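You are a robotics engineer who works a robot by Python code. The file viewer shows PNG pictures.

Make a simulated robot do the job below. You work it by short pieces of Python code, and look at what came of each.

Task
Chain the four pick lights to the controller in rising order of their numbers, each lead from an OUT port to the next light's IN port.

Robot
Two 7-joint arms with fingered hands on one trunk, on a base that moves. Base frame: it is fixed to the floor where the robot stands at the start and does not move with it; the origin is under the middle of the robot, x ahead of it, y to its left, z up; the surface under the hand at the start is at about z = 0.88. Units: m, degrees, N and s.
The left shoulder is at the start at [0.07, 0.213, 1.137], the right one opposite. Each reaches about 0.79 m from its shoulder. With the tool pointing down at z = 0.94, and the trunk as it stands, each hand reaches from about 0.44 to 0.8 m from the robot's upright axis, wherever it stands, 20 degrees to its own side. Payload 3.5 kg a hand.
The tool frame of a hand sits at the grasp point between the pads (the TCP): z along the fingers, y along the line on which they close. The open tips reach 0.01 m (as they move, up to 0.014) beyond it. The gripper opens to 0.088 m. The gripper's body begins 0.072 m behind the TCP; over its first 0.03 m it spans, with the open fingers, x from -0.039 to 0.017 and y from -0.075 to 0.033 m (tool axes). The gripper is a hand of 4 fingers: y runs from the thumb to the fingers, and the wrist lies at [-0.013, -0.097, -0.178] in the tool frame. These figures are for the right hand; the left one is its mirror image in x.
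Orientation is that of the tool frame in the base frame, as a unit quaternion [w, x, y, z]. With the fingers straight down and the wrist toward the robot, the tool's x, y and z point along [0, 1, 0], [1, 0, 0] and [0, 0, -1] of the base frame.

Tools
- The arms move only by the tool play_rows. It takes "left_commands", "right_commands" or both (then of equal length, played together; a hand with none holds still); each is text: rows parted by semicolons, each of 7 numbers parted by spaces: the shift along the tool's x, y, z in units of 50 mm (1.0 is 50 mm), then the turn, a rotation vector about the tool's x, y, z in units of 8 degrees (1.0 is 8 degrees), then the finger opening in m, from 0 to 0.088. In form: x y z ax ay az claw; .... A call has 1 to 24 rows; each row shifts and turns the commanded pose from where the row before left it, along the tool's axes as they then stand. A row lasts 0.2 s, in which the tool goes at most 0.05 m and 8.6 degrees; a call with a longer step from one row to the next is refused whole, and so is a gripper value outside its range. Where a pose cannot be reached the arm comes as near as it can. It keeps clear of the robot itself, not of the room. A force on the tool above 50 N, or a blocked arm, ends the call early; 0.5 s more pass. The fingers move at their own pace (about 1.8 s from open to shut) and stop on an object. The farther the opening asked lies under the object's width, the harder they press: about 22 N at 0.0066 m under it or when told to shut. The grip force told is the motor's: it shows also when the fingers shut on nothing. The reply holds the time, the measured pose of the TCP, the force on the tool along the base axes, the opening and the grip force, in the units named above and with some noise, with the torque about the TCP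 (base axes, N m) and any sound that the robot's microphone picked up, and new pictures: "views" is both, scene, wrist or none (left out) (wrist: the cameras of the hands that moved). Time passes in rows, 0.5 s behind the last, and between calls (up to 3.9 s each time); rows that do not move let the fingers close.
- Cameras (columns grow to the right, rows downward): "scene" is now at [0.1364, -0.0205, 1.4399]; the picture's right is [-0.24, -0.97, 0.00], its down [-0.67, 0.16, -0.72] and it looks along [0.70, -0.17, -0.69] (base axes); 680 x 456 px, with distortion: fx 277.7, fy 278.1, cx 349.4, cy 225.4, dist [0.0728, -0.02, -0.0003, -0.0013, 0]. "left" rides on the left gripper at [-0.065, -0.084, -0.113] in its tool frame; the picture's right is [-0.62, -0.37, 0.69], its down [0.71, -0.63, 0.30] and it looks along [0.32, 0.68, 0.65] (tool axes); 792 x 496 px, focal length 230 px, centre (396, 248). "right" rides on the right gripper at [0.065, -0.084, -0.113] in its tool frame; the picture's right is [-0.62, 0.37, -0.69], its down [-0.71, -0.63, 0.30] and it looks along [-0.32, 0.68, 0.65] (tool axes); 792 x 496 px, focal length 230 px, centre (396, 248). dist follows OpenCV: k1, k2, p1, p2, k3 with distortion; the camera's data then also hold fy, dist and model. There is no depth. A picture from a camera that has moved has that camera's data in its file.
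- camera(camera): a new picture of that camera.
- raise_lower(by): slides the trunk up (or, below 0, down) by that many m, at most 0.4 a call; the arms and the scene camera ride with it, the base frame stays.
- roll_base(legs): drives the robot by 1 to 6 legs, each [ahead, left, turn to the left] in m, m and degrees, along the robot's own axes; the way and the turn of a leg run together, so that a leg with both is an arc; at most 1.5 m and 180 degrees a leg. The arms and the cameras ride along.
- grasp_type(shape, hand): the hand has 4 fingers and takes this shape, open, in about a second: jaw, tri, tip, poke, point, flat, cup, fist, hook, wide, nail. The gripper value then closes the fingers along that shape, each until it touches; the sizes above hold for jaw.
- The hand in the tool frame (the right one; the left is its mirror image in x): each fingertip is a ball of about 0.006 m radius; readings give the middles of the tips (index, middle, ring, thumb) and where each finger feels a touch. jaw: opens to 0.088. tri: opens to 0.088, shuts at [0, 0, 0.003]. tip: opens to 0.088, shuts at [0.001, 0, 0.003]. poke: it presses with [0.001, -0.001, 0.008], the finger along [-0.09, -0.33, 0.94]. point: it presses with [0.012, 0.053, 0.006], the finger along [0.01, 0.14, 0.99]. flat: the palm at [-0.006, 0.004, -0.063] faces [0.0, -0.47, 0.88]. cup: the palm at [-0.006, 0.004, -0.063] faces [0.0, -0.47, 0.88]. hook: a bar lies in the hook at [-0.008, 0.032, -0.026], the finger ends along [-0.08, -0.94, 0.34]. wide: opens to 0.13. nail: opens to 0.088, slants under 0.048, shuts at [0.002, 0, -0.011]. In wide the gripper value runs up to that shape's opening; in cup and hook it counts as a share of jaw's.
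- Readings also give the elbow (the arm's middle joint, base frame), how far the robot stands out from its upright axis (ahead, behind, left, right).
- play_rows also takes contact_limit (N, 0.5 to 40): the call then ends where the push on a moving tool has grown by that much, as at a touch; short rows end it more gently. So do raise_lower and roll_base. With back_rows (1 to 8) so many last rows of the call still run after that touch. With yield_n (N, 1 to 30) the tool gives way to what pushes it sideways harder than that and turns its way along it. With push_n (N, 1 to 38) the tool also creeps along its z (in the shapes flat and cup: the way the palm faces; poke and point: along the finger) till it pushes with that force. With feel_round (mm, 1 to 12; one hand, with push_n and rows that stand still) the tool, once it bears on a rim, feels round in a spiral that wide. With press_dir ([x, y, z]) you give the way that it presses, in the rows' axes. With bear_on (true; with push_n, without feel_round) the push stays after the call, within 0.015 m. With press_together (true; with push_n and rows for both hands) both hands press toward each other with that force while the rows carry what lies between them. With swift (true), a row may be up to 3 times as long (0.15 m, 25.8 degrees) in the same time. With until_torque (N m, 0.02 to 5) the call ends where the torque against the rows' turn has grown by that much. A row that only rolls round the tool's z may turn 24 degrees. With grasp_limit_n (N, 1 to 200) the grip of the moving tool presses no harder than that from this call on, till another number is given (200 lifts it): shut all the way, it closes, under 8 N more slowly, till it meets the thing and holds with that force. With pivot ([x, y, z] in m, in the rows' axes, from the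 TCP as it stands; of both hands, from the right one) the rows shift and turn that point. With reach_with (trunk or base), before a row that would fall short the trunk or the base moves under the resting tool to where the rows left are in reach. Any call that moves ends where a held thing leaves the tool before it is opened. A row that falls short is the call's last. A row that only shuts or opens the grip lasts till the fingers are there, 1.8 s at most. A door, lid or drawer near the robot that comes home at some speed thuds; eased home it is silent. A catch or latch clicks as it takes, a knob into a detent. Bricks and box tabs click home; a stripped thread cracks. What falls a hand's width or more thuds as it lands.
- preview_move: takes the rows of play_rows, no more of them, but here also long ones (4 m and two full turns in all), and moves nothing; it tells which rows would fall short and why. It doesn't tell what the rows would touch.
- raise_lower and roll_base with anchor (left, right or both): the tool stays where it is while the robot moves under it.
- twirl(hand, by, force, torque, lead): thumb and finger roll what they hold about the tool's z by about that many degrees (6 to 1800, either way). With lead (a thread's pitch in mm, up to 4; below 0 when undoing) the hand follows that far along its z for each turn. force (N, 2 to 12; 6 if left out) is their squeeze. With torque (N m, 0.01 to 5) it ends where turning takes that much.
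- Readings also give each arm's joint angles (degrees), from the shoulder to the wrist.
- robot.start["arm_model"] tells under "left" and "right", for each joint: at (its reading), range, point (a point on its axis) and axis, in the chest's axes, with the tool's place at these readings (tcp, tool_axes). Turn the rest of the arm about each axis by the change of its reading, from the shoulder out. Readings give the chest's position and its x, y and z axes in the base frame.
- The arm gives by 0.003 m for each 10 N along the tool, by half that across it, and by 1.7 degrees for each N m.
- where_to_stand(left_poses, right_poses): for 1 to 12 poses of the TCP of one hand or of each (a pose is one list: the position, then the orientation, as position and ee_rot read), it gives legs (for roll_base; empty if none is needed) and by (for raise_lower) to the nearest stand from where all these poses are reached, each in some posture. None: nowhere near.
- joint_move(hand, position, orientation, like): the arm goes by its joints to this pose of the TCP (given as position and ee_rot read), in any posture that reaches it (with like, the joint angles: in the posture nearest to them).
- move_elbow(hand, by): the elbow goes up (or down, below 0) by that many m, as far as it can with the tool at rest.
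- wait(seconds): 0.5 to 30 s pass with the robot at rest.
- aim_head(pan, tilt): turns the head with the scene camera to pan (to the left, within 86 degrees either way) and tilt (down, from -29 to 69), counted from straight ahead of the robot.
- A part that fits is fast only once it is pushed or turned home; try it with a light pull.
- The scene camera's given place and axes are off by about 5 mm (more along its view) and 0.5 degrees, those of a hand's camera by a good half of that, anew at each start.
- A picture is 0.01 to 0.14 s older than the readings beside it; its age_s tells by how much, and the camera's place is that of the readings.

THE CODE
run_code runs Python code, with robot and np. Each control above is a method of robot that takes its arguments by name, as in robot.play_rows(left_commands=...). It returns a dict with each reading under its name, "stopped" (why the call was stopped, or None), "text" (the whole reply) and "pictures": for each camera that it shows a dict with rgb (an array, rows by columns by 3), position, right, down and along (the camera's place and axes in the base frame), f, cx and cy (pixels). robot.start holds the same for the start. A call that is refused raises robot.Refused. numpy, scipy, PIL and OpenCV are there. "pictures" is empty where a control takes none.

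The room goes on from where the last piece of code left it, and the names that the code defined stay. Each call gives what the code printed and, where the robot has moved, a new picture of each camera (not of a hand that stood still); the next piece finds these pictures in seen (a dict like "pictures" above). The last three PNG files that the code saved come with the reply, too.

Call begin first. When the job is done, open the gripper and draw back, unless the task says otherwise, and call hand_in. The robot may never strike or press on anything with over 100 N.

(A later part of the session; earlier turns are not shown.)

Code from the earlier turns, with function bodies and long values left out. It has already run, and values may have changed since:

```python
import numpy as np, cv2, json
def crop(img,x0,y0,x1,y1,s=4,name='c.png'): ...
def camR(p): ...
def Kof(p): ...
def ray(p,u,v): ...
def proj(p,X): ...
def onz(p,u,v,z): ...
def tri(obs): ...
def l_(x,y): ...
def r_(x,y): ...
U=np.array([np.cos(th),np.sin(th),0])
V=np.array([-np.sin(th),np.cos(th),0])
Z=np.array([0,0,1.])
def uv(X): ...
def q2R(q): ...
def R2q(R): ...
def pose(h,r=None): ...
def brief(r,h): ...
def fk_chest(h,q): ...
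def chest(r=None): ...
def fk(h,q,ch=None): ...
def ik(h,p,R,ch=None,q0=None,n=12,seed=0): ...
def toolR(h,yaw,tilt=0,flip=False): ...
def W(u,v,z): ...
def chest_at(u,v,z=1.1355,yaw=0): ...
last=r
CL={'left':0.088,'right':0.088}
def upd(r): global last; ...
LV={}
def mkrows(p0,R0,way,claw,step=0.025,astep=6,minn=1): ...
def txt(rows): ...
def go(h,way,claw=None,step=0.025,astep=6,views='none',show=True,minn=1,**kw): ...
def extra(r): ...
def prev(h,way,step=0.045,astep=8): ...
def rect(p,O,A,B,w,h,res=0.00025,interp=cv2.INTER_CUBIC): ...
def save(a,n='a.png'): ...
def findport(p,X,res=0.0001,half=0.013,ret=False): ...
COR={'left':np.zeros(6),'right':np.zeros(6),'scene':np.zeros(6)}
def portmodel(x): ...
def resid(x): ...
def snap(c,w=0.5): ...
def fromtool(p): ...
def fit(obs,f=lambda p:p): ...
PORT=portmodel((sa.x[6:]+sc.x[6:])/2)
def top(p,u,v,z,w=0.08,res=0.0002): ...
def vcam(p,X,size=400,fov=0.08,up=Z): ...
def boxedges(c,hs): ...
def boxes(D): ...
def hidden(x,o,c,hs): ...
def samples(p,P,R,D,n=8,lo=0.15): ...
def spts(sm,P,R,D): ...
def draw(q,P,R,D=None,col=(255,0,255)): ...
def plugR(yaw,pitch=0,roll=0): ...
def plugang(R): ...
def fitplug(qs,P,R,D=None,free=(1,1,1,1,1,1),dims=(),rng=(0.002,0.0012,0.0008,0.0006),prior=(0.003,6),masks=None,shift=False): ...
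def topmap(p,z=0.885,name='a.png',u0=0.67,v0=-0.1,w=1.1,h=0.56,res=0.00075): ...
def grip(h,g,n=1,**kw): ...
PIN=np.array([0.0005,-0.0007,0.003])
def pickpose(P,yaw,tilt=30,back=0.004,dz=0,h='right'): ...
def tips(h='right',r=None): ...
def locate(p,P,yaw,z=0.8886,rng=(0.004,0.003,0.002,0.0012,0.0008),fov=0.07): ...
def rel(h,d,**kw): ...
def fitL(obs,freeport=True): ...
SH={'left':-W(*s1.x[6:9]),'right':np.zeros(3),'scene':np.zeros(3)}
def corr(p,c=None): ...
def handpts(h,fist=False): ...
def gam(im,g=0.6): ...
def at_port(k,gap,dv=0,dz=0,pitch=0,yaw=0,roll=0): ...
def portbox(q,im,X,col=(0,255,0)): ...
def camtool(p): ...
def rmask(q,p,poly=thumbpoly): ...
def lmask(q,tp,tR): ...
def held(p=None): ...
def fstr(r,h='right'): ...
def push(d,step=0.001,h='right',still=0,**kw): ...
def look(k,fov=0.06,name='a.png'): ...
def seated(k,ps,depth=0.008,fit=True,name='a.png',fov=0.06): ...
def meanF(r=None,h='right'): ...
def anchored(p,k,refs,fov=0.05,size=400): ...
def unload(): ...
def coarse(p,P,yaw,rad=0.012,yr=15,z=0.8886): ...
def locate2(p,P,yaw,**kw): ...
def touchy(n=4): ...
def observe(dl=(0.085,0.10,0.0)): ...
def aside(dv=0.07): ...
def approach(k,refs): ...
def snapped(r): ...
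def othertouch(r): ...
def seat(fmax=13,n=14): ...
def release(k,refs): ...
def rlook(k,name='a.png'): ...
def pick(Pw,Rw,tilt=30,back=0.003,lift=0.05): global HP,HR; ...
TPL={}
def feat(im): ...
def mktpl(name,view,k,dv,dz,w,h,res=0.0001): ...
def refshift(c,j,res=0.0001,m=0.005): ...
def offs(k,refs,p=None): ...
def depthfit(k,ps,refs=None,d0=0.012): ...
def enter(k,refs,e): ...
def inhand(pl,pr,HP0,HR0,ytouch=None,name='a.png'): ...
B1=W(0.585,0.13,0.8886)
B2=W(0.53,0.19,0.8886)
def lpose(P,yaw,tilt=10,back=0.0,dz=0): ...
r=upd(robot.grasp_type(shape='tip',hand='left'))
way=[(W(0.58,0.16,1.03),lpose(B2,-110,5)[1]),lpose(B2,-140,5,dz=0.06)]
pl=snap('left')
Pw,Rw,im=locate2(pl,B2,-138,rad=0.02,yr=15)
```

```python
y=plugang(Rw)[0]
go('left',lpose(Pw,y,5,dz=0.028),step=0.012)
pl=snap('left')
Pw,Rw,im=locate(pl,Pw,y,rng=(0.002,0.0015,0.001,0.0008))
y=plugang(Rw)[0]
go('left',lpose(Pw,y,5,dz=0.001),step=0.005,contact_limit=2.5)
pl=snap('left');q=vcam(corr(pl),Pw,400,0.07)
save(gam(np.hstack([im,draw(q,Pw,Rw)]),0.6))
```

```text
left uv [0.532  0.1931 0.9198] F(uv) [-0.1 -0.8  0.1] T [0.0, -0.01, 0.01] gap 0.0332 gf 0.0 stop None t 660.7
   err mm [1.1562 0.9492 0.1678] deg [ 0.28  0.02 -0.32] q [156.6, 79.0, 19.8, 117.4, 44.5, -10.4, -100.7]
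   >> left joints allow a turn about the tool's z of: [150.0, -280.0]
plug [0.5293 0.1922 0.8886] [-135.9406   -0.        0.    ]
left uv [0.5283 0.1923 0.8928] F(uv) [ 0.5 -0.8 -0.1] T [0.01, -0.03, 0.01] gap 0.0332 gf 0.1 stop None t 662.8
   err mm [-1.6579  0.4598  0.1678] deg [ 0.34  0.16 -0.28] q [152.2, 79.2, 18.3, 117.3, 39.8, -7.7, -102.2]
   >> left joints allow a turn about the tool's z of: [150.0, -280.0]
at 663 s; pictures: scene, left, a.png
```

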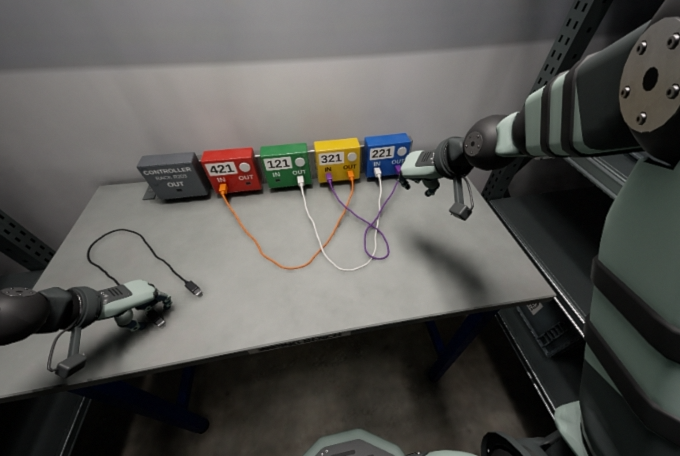

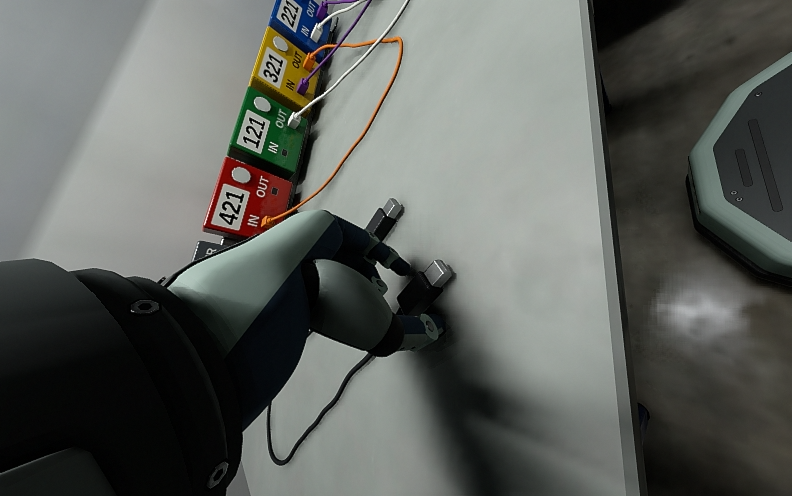

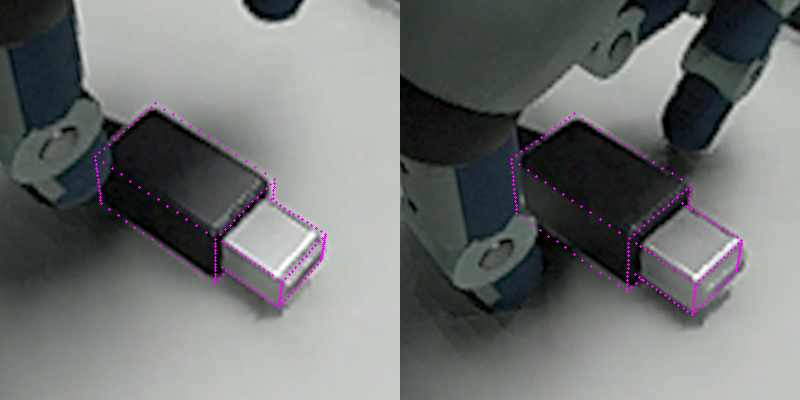

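```python
grip('left',0.022,1);r=grip('left',0.0,3);brief(r,'left');extra(r)
def LP(u,v,y,dz): return lpose(W(u,v,0.8886),y,5,dz=dz)
way=[LP(0.529,0.192,-136,0.015),LP(0.505,0.16,-118,0.015),LP(0.497,0.125,-95,0.015),LP(0.505,0.09,-72,0.015),LP(0.535,0.055,-50,0.015)]
prev('left',way)
go('left',way[0],step=0.006)
snap('left');
```

```text
left uv [0.5283 0.1924 0.8929] F(uv) [-0.3 -0.1 -0.1] T [-0.01, -0.01, -0.02] gap 0.0091 gf 21.7 stop None t 666.0
   >> left_mean force: [0.04, 0.09, 0.13]
   >> left_touch: [[0.0006, 0.0083, 0.0026], -, -, [-0.0005, -0.008, 0.0019]]
   >> right_mean force: [-0.16, 0.03, -0.02]
   >> left joints allow a turn about the tool's z of: [150.0, -280.0]
every row is in reach
left fingertips at the last pose, as now bent (base frame): [[0.549, -0.006, 0.904], [0.535, -0.009, 0.954], [0.526, 0.0, 0.961], [0.53, -0.017, 0.905]]
left uv [0.5302 0.1925 0.9071] F(uv) [-0.4 -0.  -0.7] T [0.01, 0.02, -0.02] gap 0.0091 gf 22.2 stop None t 667.0
   err mm [0.5297 0.8878 0.4678] deg [-0.45 -0.11  0.47] q [155.1, 80.0, 18.8, 117.7, 42.3, -8.6, -101.0]
   >> left_touch: [[-0.0001, 0.0076, 0.0027], -, -, [-0.0006, -0.0085, 0.0016]]
   >> left joints allow a turn about the tool's z of: [150.0, -280.0]
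at 668 s; pictures: scene, left
```

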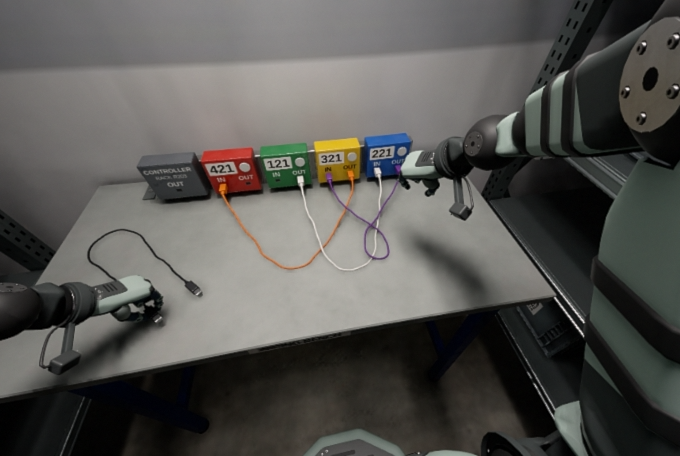

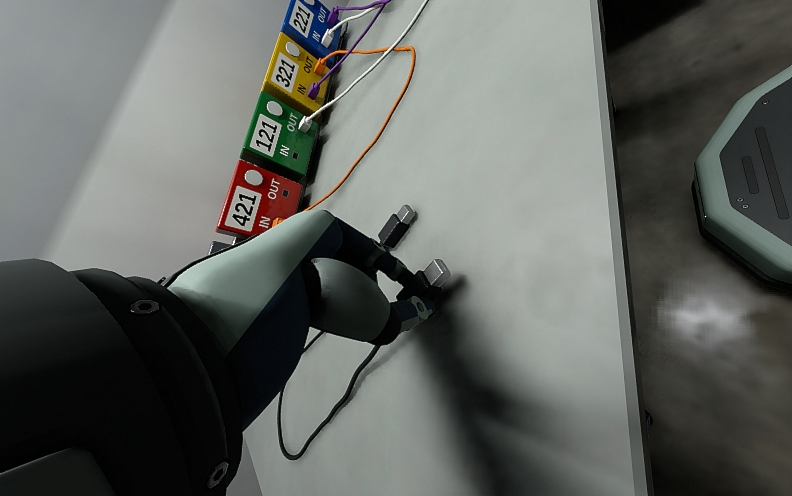

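```python
go('left',way[1:],step=0.012,astep=5)
topmap(snap('scene'),v0=0.05,w=0.9);
```

```text
left uv [0.5357 0.0548 0.9056] F(uv) [0.2 0.3 0.2] T [0.01, 0.0, -0.03] gap 0.0093 gf 21.9 stop None t 672.6
   err mm [ 0.3311 -0.8355 -1.0322] deg [ 0.   -0.05  0.07] q [131.0, 7.5, 40.4, 125.3, 67.4, 5.3, 51.6]
   >> left_touch: [[-0.0008, 0.0073, 0.0035], -, -, [-0.0007, -0.0079, 0.0016]]
   >> left joints allow a turn about the tool's z of: [240.0, -180.0]
at 673 s; pictures: scene, left, a.png
```

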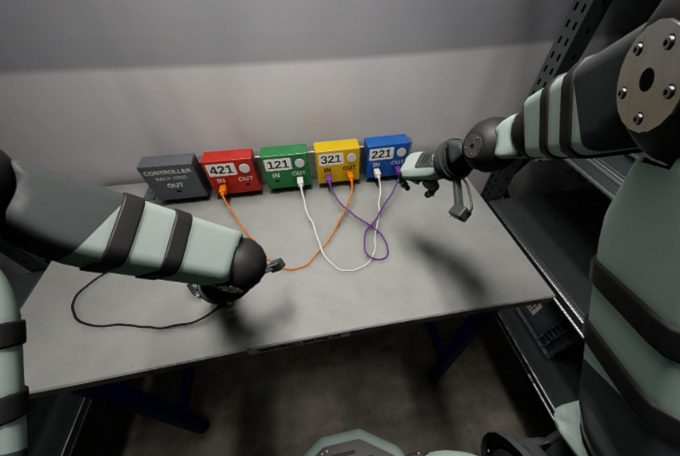

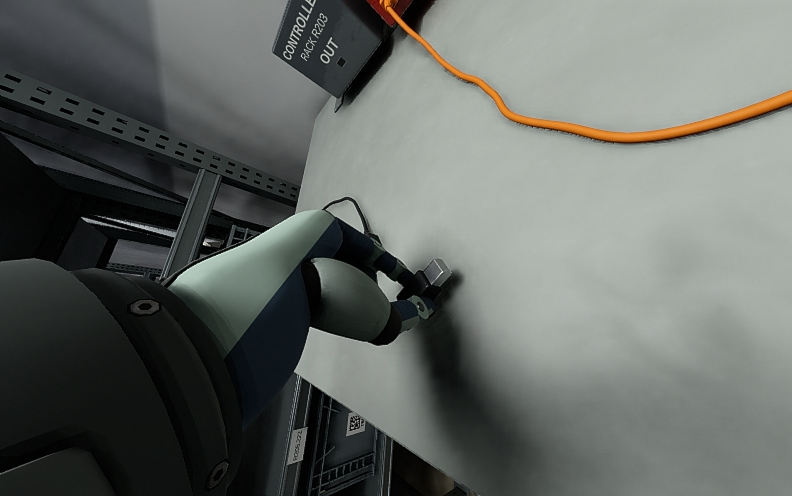

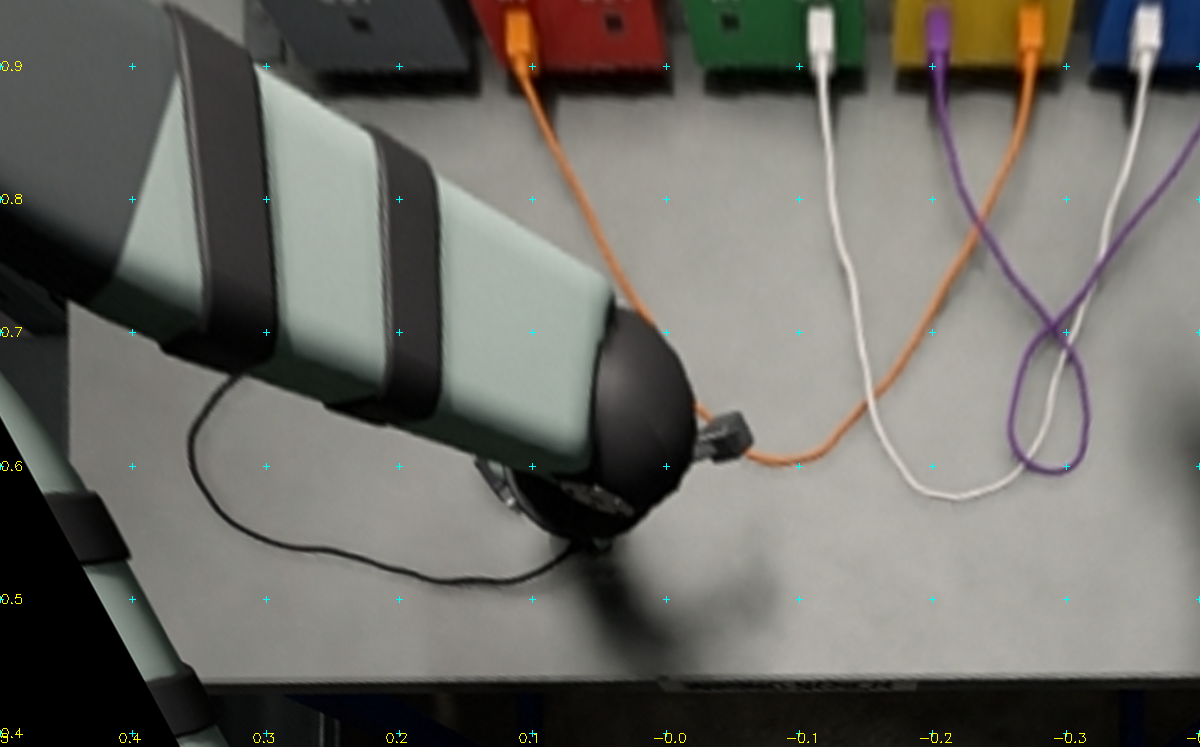

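```python
go('left',[LP(0.575,0.025,-45,0.015)],step=0.012)
go('left',LP(0.575,0.025,-45,0.0005),step=0.004,contact_limit=2.5)
r=grip('left',0.036,2);brief(r,'left')
go('left',LP(0.575,0.025,-45,0.05),step=0.01)
snap('left')
go('left',(W(0.6,0.12,1.06),lpose(B1,-110,5)[1]),step=0.02)
topmap(snap('scene'),v0=0.05,w=0.9);
```

```text
left uv [0.5753 0.0247 0.9062] F(uv) [-0.3  0.5  0.3] T [-0.04, 0.0, 0.01] gap 0.0093 gf 21.6 stop None t 674.5
   err mm [-0.0489 -0.9694 -0.4322] deg [ 0.02 -0.16 -0.37] q [127.8, 1.5, 41.3, 111.0, 68.1, -2.1, 49.0]
   >> left_touch: [[-0.0009, 0.0085, 0.0034], -, -, [-0.001, -0.0082, 0.0022]]
   >> left joints allow a turn about the tool's z of: [260.0, -70.0]
left uv [0.5769 0.0257 0.8927] F(uv) [-0.2  0.1  1.7] T [0.03, -0.05, 0.02] gap 0.0093 gf 22.2 stop None t 675.8
   err mm [1.5409 0.0318 0.5678] deg [ 0.08 -0.07 -0.01] q [125.4, 1.6, 41.1, 110.3, 68.5, -0.5, 49.6]
   >> left_touch: [[0.0, 0.0079, 0.0026], -, -, [-0.0017, -0.0081, 0.0022]]
   >> left joints allow a turn about the tool's z of: [260.0, -70.0]
left uv [0.577  0.0259 0.8925] F(uv) [-0.7 -1.1 -0.8] T [0.0, -0.02, 0.06] gap 0.0365 gf 0.1 stop None t 677.5
left uv [0.5744 0.0262 0.9428] F(uv) [ 0.2 -1.1  0. ] T [-0.04, -0.04, 0.03] gap 0.0365 gf 0.0 stop None t 679.0
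   err mm [-0.9387  0.5334  1.1678] deg [0.08 0.19 0.  ] q [134.6, 1.8, 41.2, 112.0, 67.0, -8.1, 46.5]
   >> left joints allow a turn about the tool's z of: [260.0, -60.0]
left uv [0.5996 0.1197 1.0578] F(uv) [-0.1  0.2  0. ] T [-0.01, -0.01, -0.01] gap 0.0365 gf 0.0 stop None t 682.6
   err mm [-0.414  -0.3369 -2.2   ] deg [-0.11  0.22  0.15] q [159.8, 42.9, 26.8, 114.7, 38.4, -11.0, -46.8]
   >> left joints allow a turn about the tool's z of: [210.0, -140.0]
at 683 s; pictures: scene, left, a.png
```

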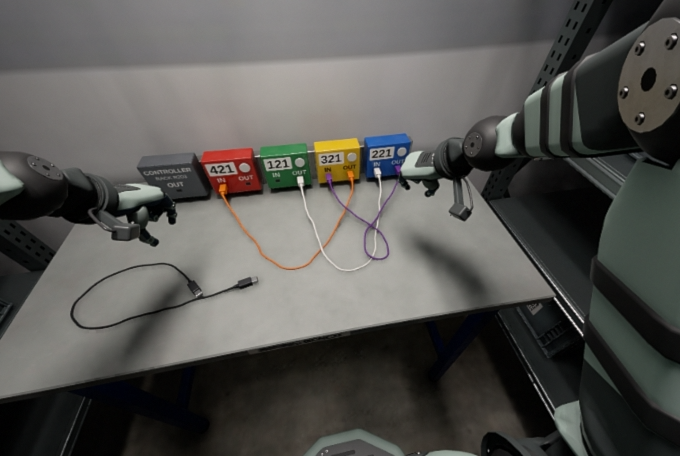

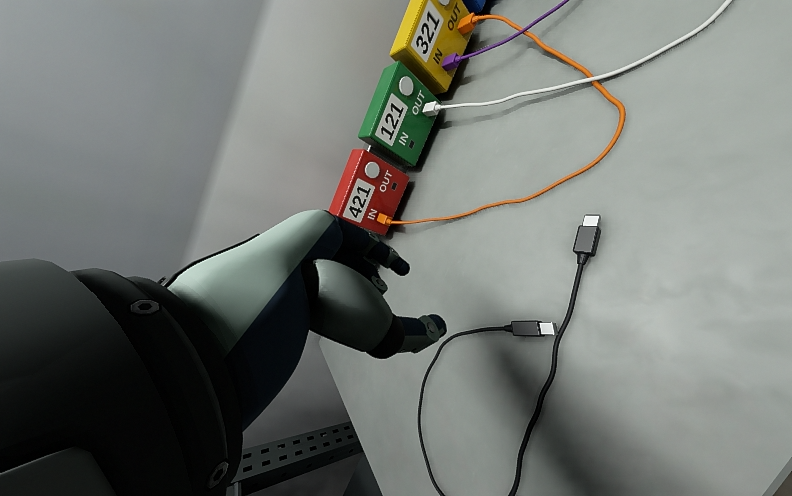

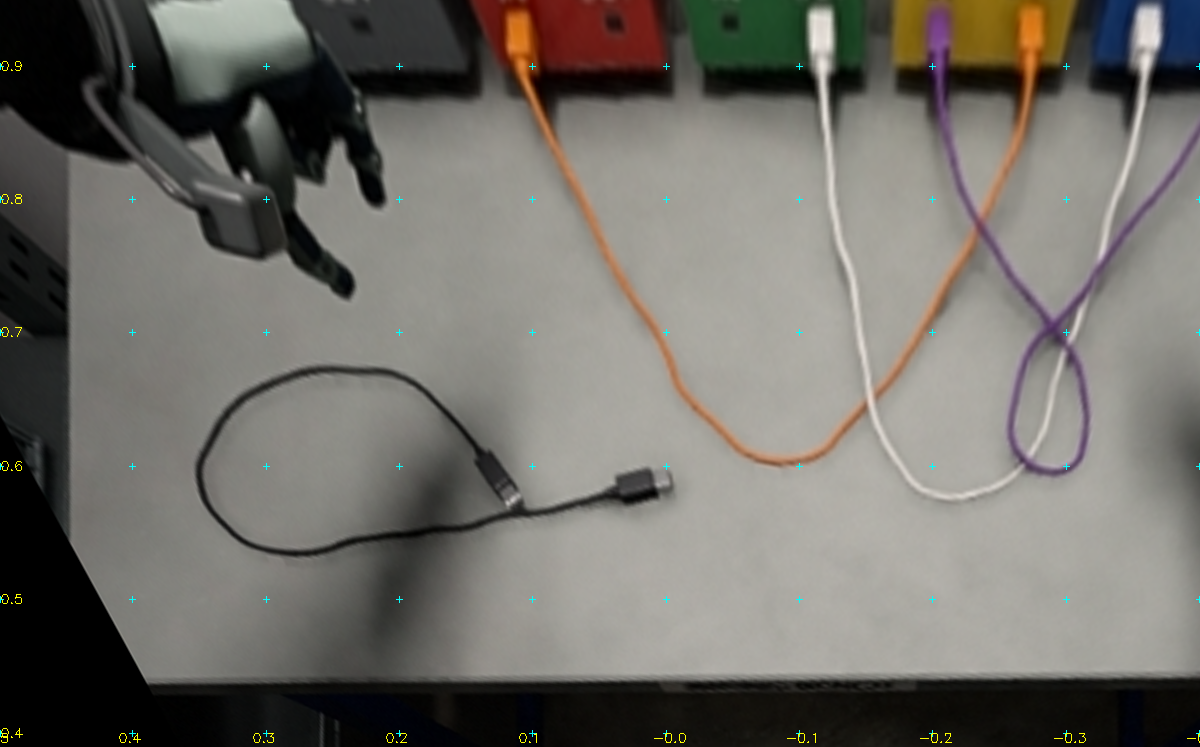

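```python
Pw,Rw,im0=locate2(LV['left'],W(0.592,0.13,0.8886),-146,rad=0.015,yr=15)
y=plugang(Rw)[0]
go('left',[lpose(Pw,y,5,dz=0.07),lpose(Pw,y,5,dz=0.03)],step=0.015)
pl=snap('left')
Pw,Rw,im=locate2(pl,Pw,y,rad=0.006,yr=6)
save(gam(np.hstack([im0,im]),0.6))
```

```text
plug [0.5933 0.1391 0.8886] [-132.3256   -0.        0.    ]
left uv [0.5934 0.1401 0.9224] F(uv) [-0.8  0.4  0.6] T [0.02, -0.01, -0.02] gap 0.0365 gf 0.0 stop None t 685.6
   err mm [-0.655   1.2089  0.7678] deg [-0.06  0.09  0.08] q [142.3, 53.6, 19.0, 112.3, 19.8, -7.9, -80.3]
   >> left joints allow a turn about the tool's z of: [170.0, -250.0]
plug [0.5995 0.1376 0.8886] [-140.4629   -0.        0.    ]
at 686 s; pictures: scene, left, a.png
```

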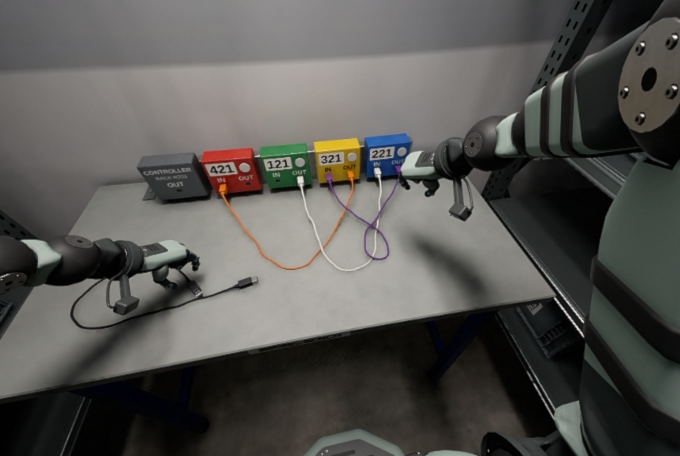

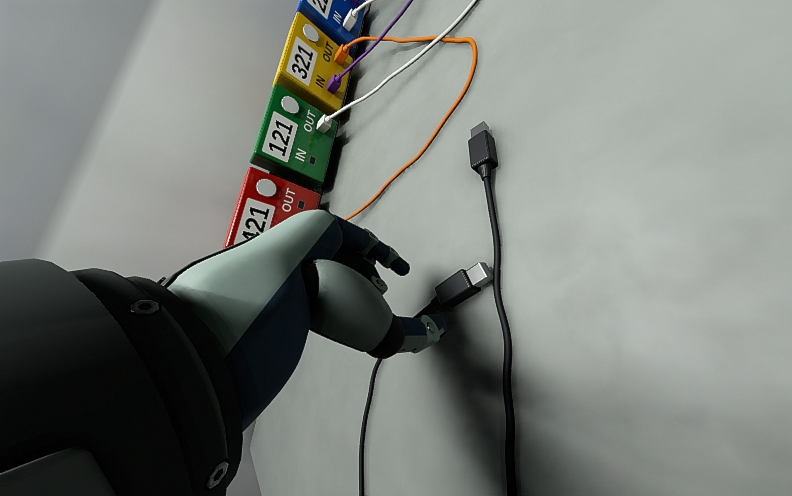

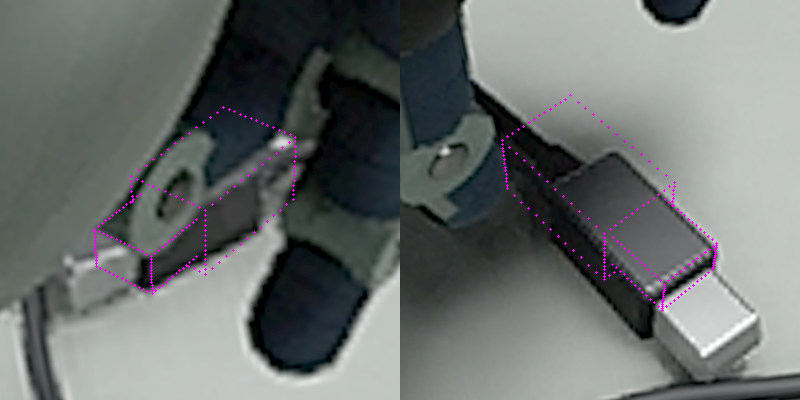

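```python
Pw,Rw,im=locate2(pl,W(0.587,0.13,0.8886),-145,rad=0.01,yr=12)
y=plugang(Rw)[0]
go('left',lpose(Pw,y,5,dz=0.026),step=0.01)
pl=snap('left')
Pw,Rw,im2=locate(pl,Pw,y,rng=(0.002,0.0015,0.001,0.0008))
save(gam(np.hstack([im,im2]),0.6))
```

```text
plug [0.5869 0.1307 0.8886] [-146.5486   -0.        0.    ]
left uv [0.5873 0.1288 0.9175] F(uv) [0.7 0.6 0.2] T [0.02, -0.01, -0.03] gap 0.0365 gf 0.0 stop None t 687.1
   err mm [-0.1575 -1.3728 -0.1322] deg [-0.01 -0.42 -0.2 ] q [140.1, 53.0, 19.6, 109.2, 16.9, -17.7, -92.7]
   >> left joints allow a turn about the tool's z of: [150.0, -290.0]
plug [0.5861 0.1304 0.8886] [-144.8374   -0.        0.    ]
at 688 s; pictures: scene, left, a.png
```

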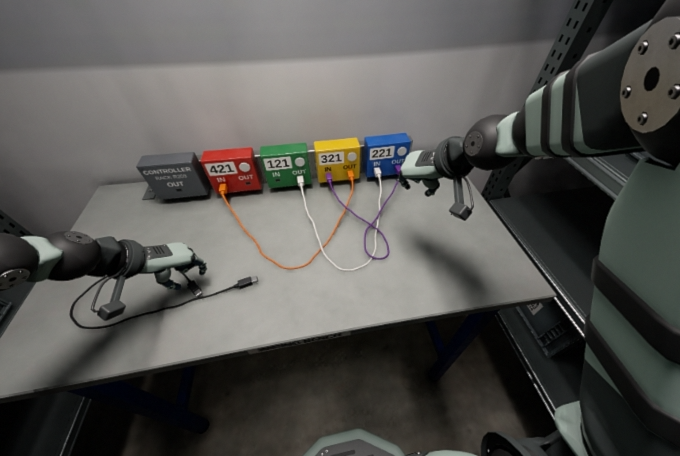

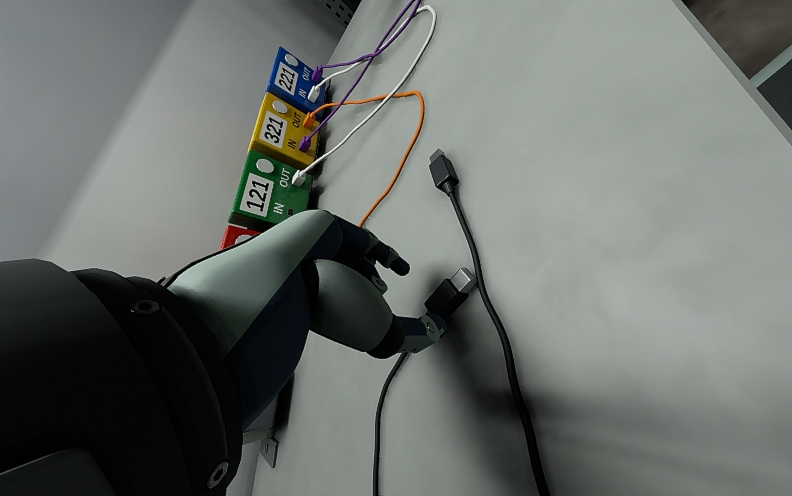

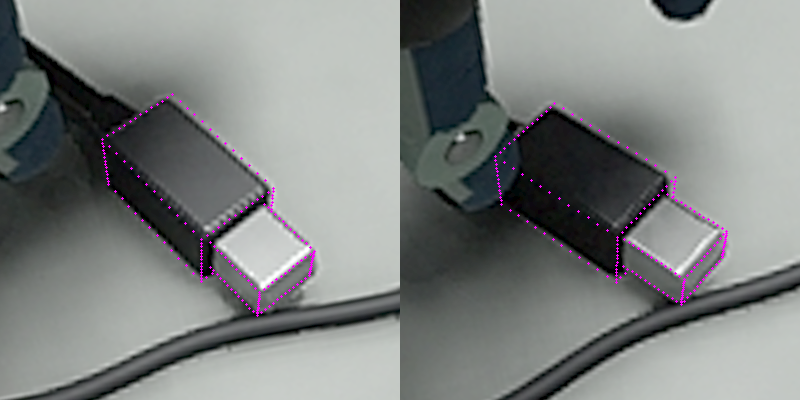

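```python
y=plugang(Rw)[0]
r=go('left',lpose(Pw,y,5,dz=0.001),step=0.005,contact_limit=2.5)
grip('left',0.022,1);r=grip('left',0.0,3);brief(r,'left');extra(r)
way=[LP(0.586,0.13,y,0.02),LP(0.63,0.135,-120,0.02),LP(0.67,0.125,-85,0.02),LP(0.69,0.11,-50,0.02)]
prev('left',way)
if r['left_finger_gap']>0.006:
    go('left',way[0],step=0.006)
    go('left',way[1:],step=0.012,astep=5)
topmap(snap('scene'),v0=0.05,w=0.9);
```

```text
left uv [0.5865 0.1297 0.8925] F(uv) [-0.1  0.1  0.2] T [-0.02, 0.01, -0.05] gap 0.0365 gf 0.1 stop None t 689.0
   err mm [-0.2018 -0.2726 -0.1322] deg [-0.15 -0.12 -0.13] q [135.9, 53.2, 19.3, 108.9, 14.4, -14.2, -92.7]
   >> left joints allow a turn about the tool's z of: [150.0, -290.0]
left uv [0.5864 0.1296 0.8927] F(uv) [ 0.3 -0.5  0.4] T [0.01, 0.01, 0.0] gap 0.0102 gf 21.9 stop None t 691.9
   >> left_mean force: [0.01, 0.04, 0.13]
   >> left_touch: [[-0.001, 0.0086, 0.0029], -, -, [0.0002, -0.0072, 0.0023]]
   >> right_mean force: [-0.23, 0.02, -0.05]
   >> left joints allow a turn about the tool's z of: [150.0, -290.0]
every row is in reach
left fingertips at the last pose, as now bent (base frame): [[0.709, 0.033, 0.909], [0.696, 0.027, 0.958], [0.686, 0.037, 0.965], [0.691, 0.021, 0.91]]
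left uv [0.5869 0.1296 0.9114] F(uv) [ 0.1  0.3 -0.4] T [-0.02, 0.02, -0.01] gap 0.0102 gf 21.6 stop None t 693.0
   err mm [ 0.285   0.0248 -0.2322] deg [-0.02  0.27 -0.11] q [139.3, 52.7, 19.3, 109.2, 16.4, -16.5, -91.1]
   >> left_touch: [[-0.0009, 0.0092, 0.0028], -, -, [-0.0003, -0.0071, 0.0021]]
   >> left joints allow a turn about the tool's z of: [150.0, -290.0]
left uv [0.6902 0.1093 0.9114] F(uv) [-0.6  0.5  0.6] T [0.02, -0.03, -0.02] gap 0.0102 gf 21.9 stop None t 697.3
   err mm [-0.1635 -1.2995 -0.2322] deg [0.27 0.2  0.07] q [118.9, 14.6, 39.4, 83.5, 64.7, 2.6, 11.9]
   >> left_touch: [[-0.0008, 0.0087, 0.003], -, -, [-0.0005, -0.0074, 0.0022]]
   >> left joints allow a turn about the tool's z of: [150.0, -40.0]
at 698 s; pictures: scene, left, a.png
```

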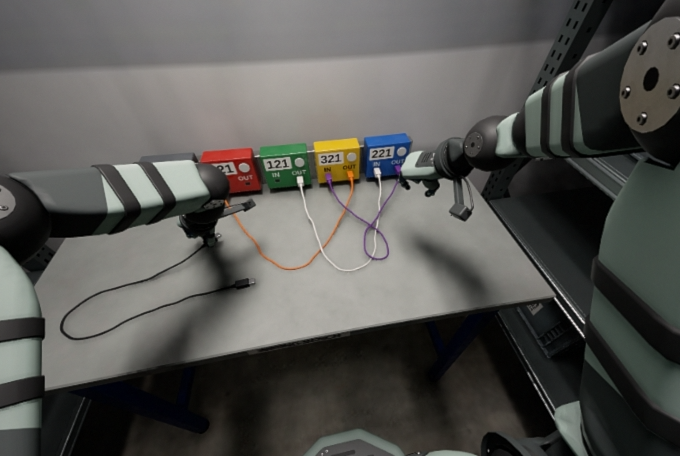

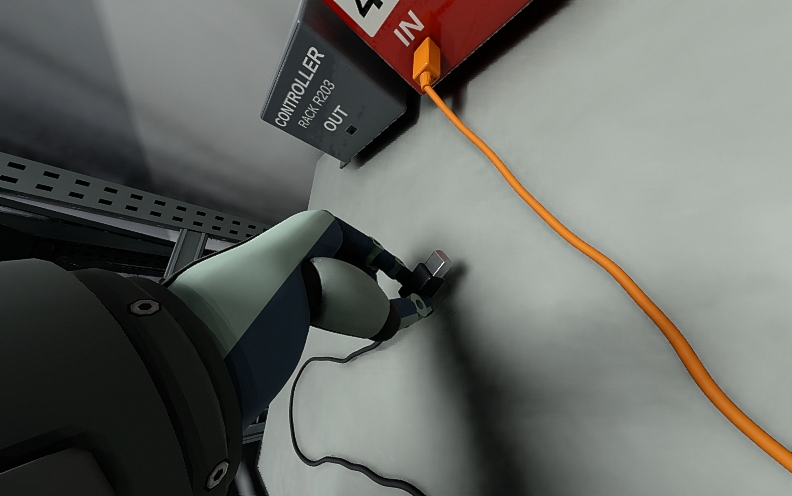

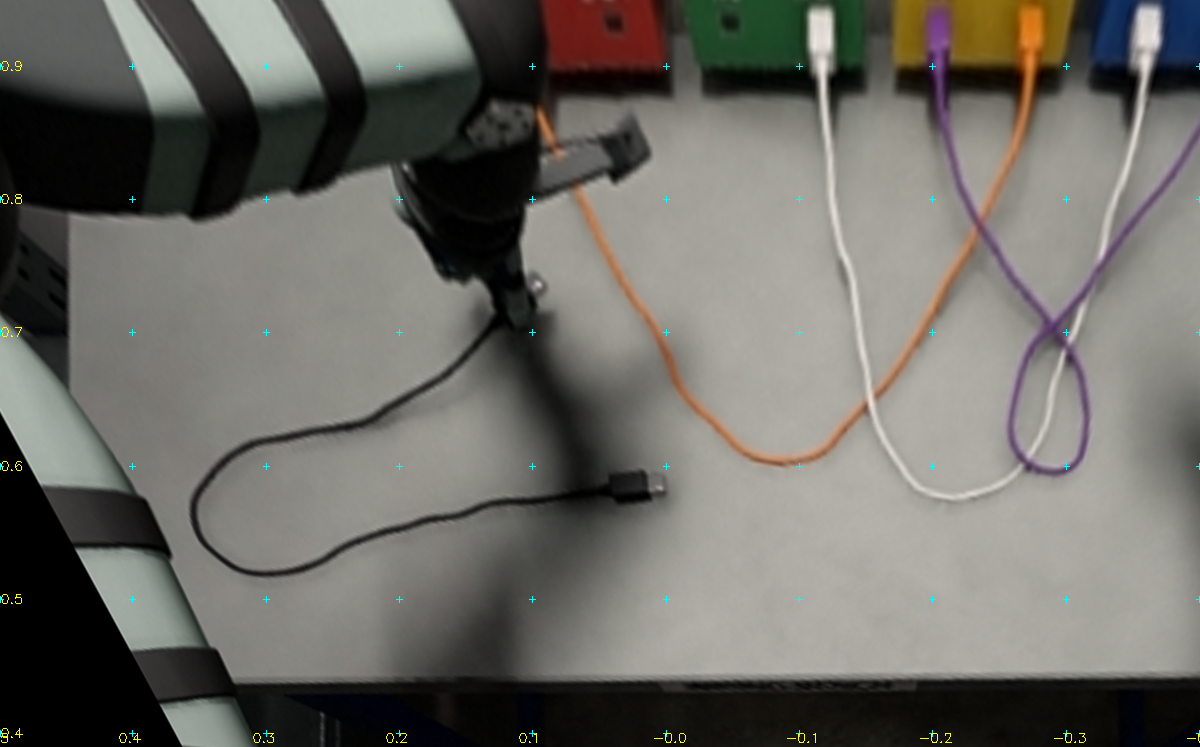

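```python
go('left',[LP(0.715,0.115,-44,0.018)],step=0.012)
go('left',LP(0.715,0.115,-44,0.0008),step=0.004,contact_limit=2.5)
r=grip('left',0.036,2);brief(r,'left')
go('left',LP(0.715,0.115,-44,0.05),step=0.01)
go('left',(W(0.66,0.06,1.10),lpose(B1,-110,15)[1]),step=0.02)
topmap(snap('scene'),v0=0.05,w=0.9);print(last['stands out'])
```

```text
left uv [0.7142 0.1177 0.9106] F(uv) [ 1.  -0.4  0.5] T [-0.01, -0.02, 0.0] gap 0.0102 gf 21.7 stop None t 698.8
   err mm [-1.1384  2.0459  0.9678] deg [-0.09 -0.26  0.02] q [114.9, 10.5, 38.2, 71.5, 65.9, -2.1, 11.7]
   >> left_touch: [[-0.0002, 0.0089, 0.0032], -, -, [-0.0004, -0.0069, 0.0022]]
   >> left joints allow a turn about the tool's z of: [130.0, -30.0]
left uv [0.7176 0.1149 0.8917] F(uv) [-0.4  0.7  0. ] T [0.0, -0.01, 0.0] gap 0.0102 gf 21.7 stop None t 700.7
   err mm [ 2.3285 -0.7525 -0.7322] deg [0.06 0.04 0.28] q [112.2, 9.4, 37.5, 69.1, 64.8, -2.0, 11.8]
   >> left_touch: [[0.0006, 0.0092, 0.0028], -, -, [0.0002, -0.007, 0.0024]]
   >> left joints allow a turn about the tool's z of: [130.0, -20.0]
left uv [0.7175 0.115  0.8917] F(uv) [ 0.  -0.1  0.3] T [-0.02, 0.01, 0.0] gap 0.037 gf 0.1 stop None t 702.3
left uv [0.7142 0.1166 0.9426] F(uv) [-0.2 -0.1  0.1] T [0.01, 0.01, -0.02] gap 0.037 gf 0.1 stop None t 703.7
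   err mm [-1.1036  0.9419  0.9678] deg [ 0.15  0.01 -0.24] q [118.7, 10.3, 38.2, 71.2, 67.4, -5.4, 9.4]
   >> left joints allow a turn about the tool's z of: [130.0, -30.0]
left uv [0.6602 0.0606 1.1015] F(uv) [ 0.5 -1.   0.2] T [0.0, 0.01, 0.05] gap 0.037 gf 0.0 stop None t 706.6
   err mm [0.2343 0.6141 1.5   ] deg [-0.14 -0.05  0.1 ] q [148.8, 26.9, 41.8, 99.2, 48.0, -11.3, -45.7]
   >> left joints allow a turn about the tool's z of: [120.0, -90.0]
[0.605, 0.265, 0.405, 0.316]
at 707 s; pictures: scene, left, a.png
```

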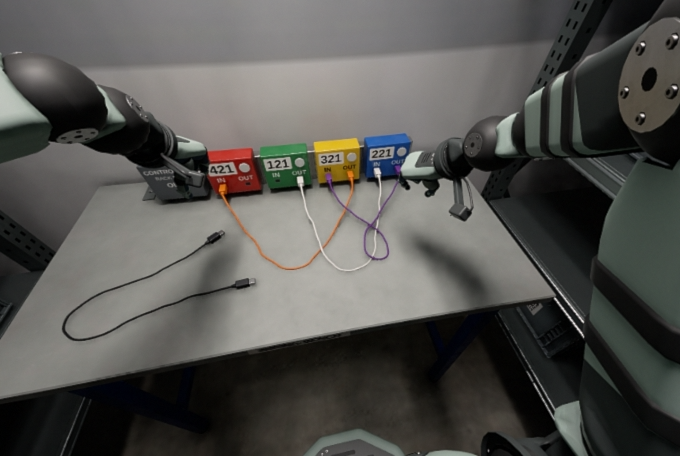

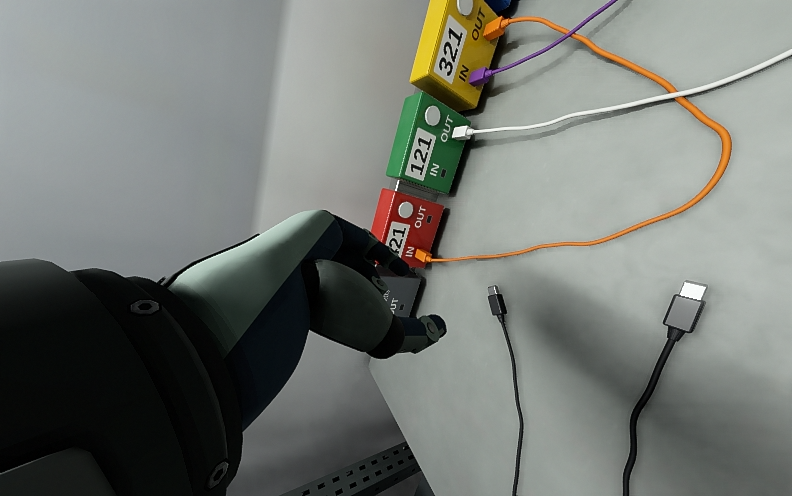

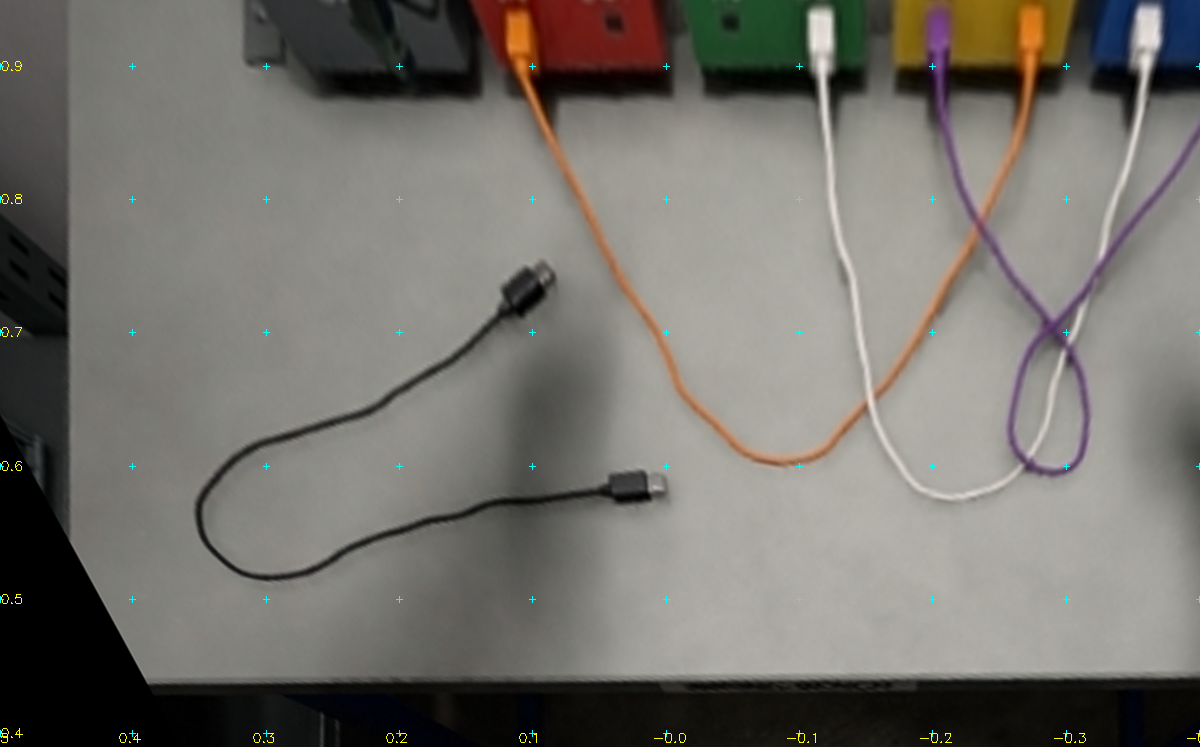

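```python
r=upd(robot.grasp_type(shape='fist',hand='left'));CL['left']=0.088
go('left',(W(0.635,0.005,1.11),toolR('left',62,20)))
print(last['stands out'])
if last['stands out'][2]<0.392:
    r=upd(robot.roll_base(legs=[[0.07,0.275,0]]));print(r['stopped'],uv(np.array(r['chest position'])),r['robot x, y, heading'],r['stands out'])
    r=upd(robot.aim_head(pan=5,tilt=48))
```

```text
left uv [0.636  0.0045 1.1081] F(uv) [-0.8  0.   0.4] T [-0.01, -0.02, 0.01] gap 0.0802 gf 0.0 stop None t 709.7
   err mm [ 0.9871 -0.4588 -1.9   ] deg [0.08 0.03 0.07] q [150.9, 22.3, 47.1, 105.2, 49.4, -9.4, -44.6]
   >> left joints allow a turn about the tool's z of: [140.0, -80.0]
[0.57, 0.265, 0.376, 0.316]
None [0.1684 0.1374 1.1364] [0.1825, 0.1139, -6.8] [0.571, 0.265, 0.377, 0.315]
at 713 s; pictures: scene, right, left
```

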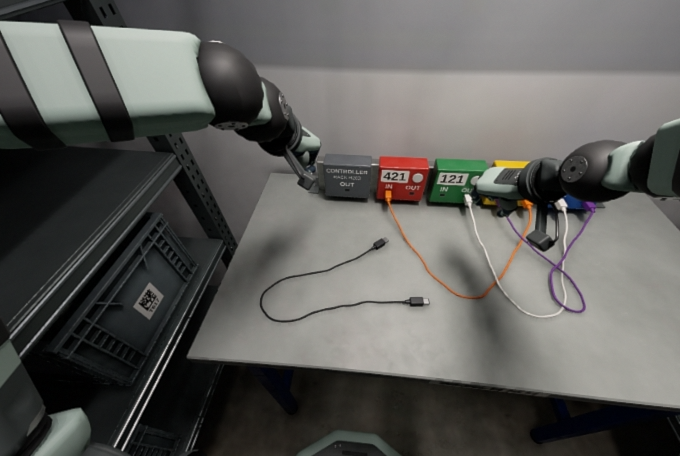

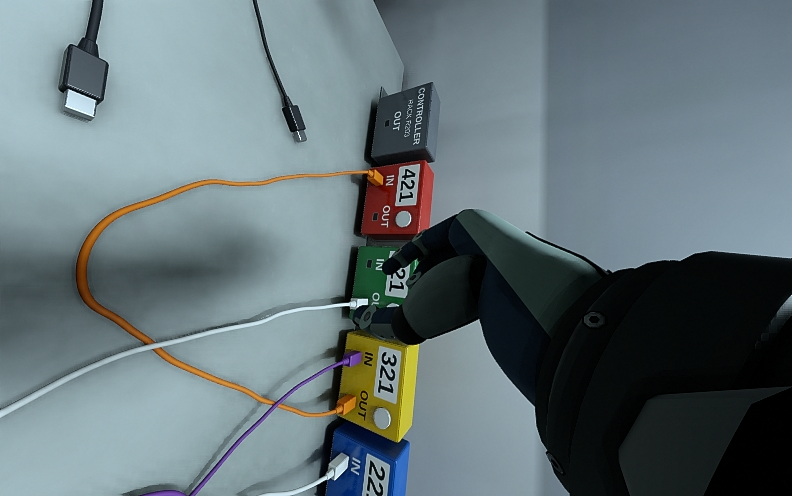

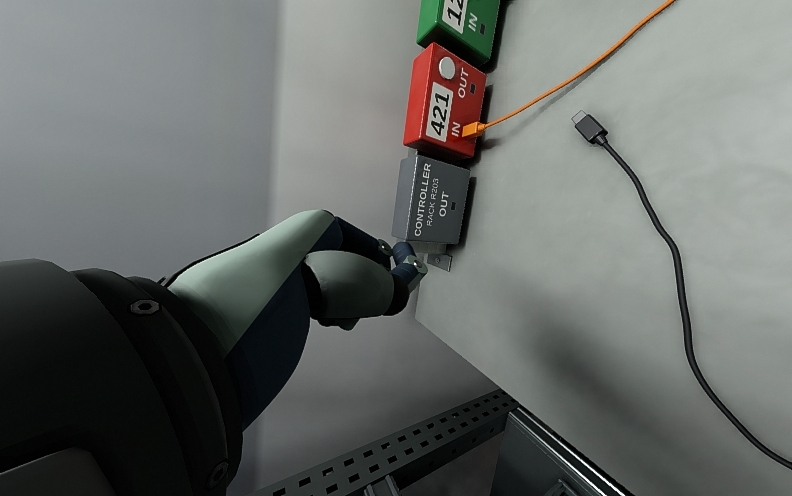

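```python
print(last['left_shape'],last['left_fingertips'],last['left_finger_gap'])
grip('right',0.036,1)
way=[(W(0.76,0.1,1.02),toolR('right',-10,32)),(W(0.80,0.19,0.975),toolR('right',0,32))]
prev('right',way+[pickpose(PORT['ctl']-0.0135*U,0,32,0.002)])
go('right',way,step=0.02)
pr=snap('right');c=corr(pr)
ims=[]
for k in ('ctl','421out'):
    Y,im=findport(c,PORT[k],ret=True);print(k,uv(Y-PORT[k])*1000);ims.append(gam(im,0.5))
big=rect(c,PORT['ctl']+0.02*Z,-V,-Z,0.13,0.09,0.00025)
save(np.hstack(ims),'b.png');save(gam(big,0.6))
```

```text
fist [[-0.0049, -0.0045, -0.0493], [0.0089, -0.0062, -0.0479], [0.0215, -0.0086, -0.0522], [-0.0162, 0.0153, -0.0172]] 0.0802
every row is in reach
right fingertips at the last pose, as now bent (base frame): [[0.882, 0.122, 0.928], [0.862, 0.098, 0.968], [0.869, 0.094, 0.982], [0.875, 0.075, 0.929]]
right uv [0.7987 0.1902 0.9737] F(uv) [-0.4  0.2 -0.2] T [-0.03, 0.0, 0.0] gap 0.0323 gf 0.1 stop None t 718.7
   err mm [-1.3205  0.1519 -1.3   ] deg [-0.24 -0.1  -0.1 ] q [126.1, -12.3, 9.5, 71.9, -27.6, -11.7, -69.4]
   >> right joints allow a turn about the tool's z of: [110.0, -50.0]
ctl [ 0.    3.25 -2.45]
421out [0.   3.95 3.95]
at 719 s; pictures: scene, right, b.png, a.png
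```

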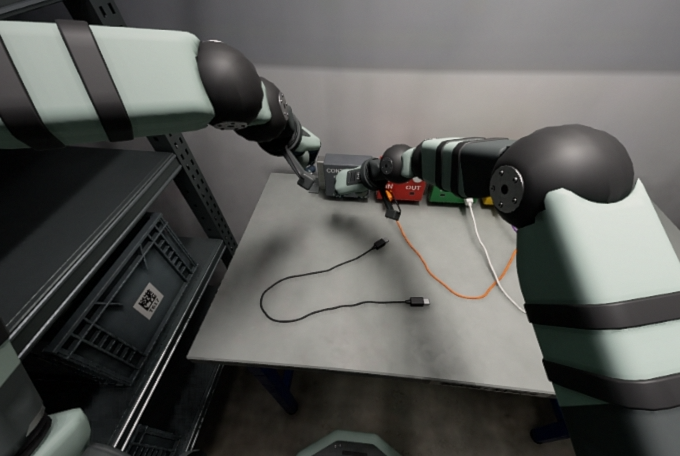

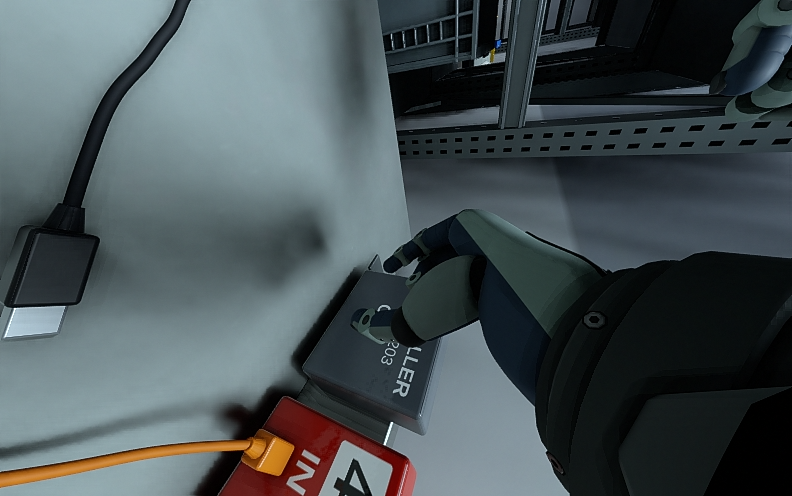

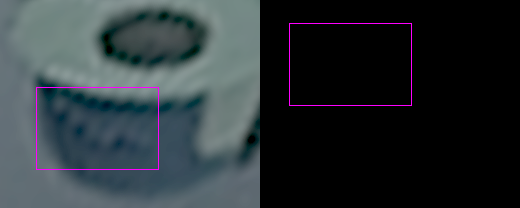

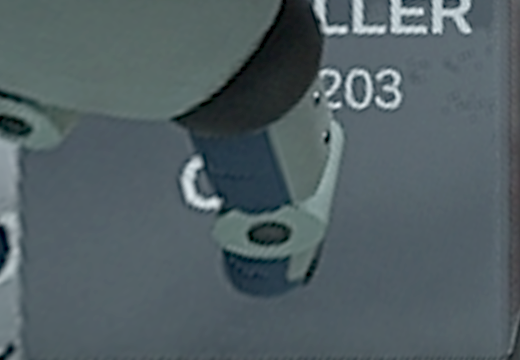

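```python
go('right',(W(0.825,0.245,0.95),toolR('right',0,32)),step=0.012)
pr=snap('right');c=corr(pr)
Y,im=findport(c,PORT['ctl'],ret=True);print(uv(Y-PORT['ctl'])*1000)
big=rect(c,PORT['ctl']+0.02*Z,-V,-Z,0.13,0.09,0.00015)
save(gam(im,0.6),'b.png');save(gam(big,0.6))
print({k:(uv(t[0]),t[1],t[2]) for k,t in TPL.items()}, {k:uv(p) for k,p in PORT.items()})
```

```text
right uv [0.8261 0.2446 0.9517] F(uv) [-0.  -0.7  0.1] T [-0.01, -0.01, 0.0] gap 0.0323 gf 0.1 stop None t 721.5
   err mm [ 1.1481 -0.3946  1.7   ] deg [ 0.24 -0.02 -0.09] q [113.9, -17.4, 11.4, 51.9, -23.1, -18.2, -65.6]
   >> right joints allow a turn about the tool's z of: [80.0, -20.0]
[-0.    0.85 -0.65]
{'t221in': (array([ 0.8753, -0.3423,  0.9488]), 0.026, 0.02), 't121out': (array([ 0.8751, -0.1166,  0.9488]), 0.044, 0.02), 't321out': (array([ 0.8752, -0.2615,  0.9488]), 0.044, 0.02), 't221T': (array([ 0.8754, -0.4218,  0.9488]), 0.014, 0.02)} {'421in': array([0.8748, 0.0922, 0.9288]), '421out': array([0.8749, 0.0282, 0.9288]), '121in': array([ 0.875 , -0.0526,  0.9288]), '121out': array([ 0.8751, -0.1166,  0.9288]), '321in': array([ 0.8752, -0.1975,  0.9288]), '321out': array([ 0.8752, -0.2615,  0.9288]), '221in': array([ 0.8753, -0.3423,  0.9288]), '221out': array([ 0.8754, -0.4063,  0.9288]), 'ctl': array([0.8749, 0.2052, 0.9288])}
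at 722 s; pictures: scene, right, b.png, a.png
```

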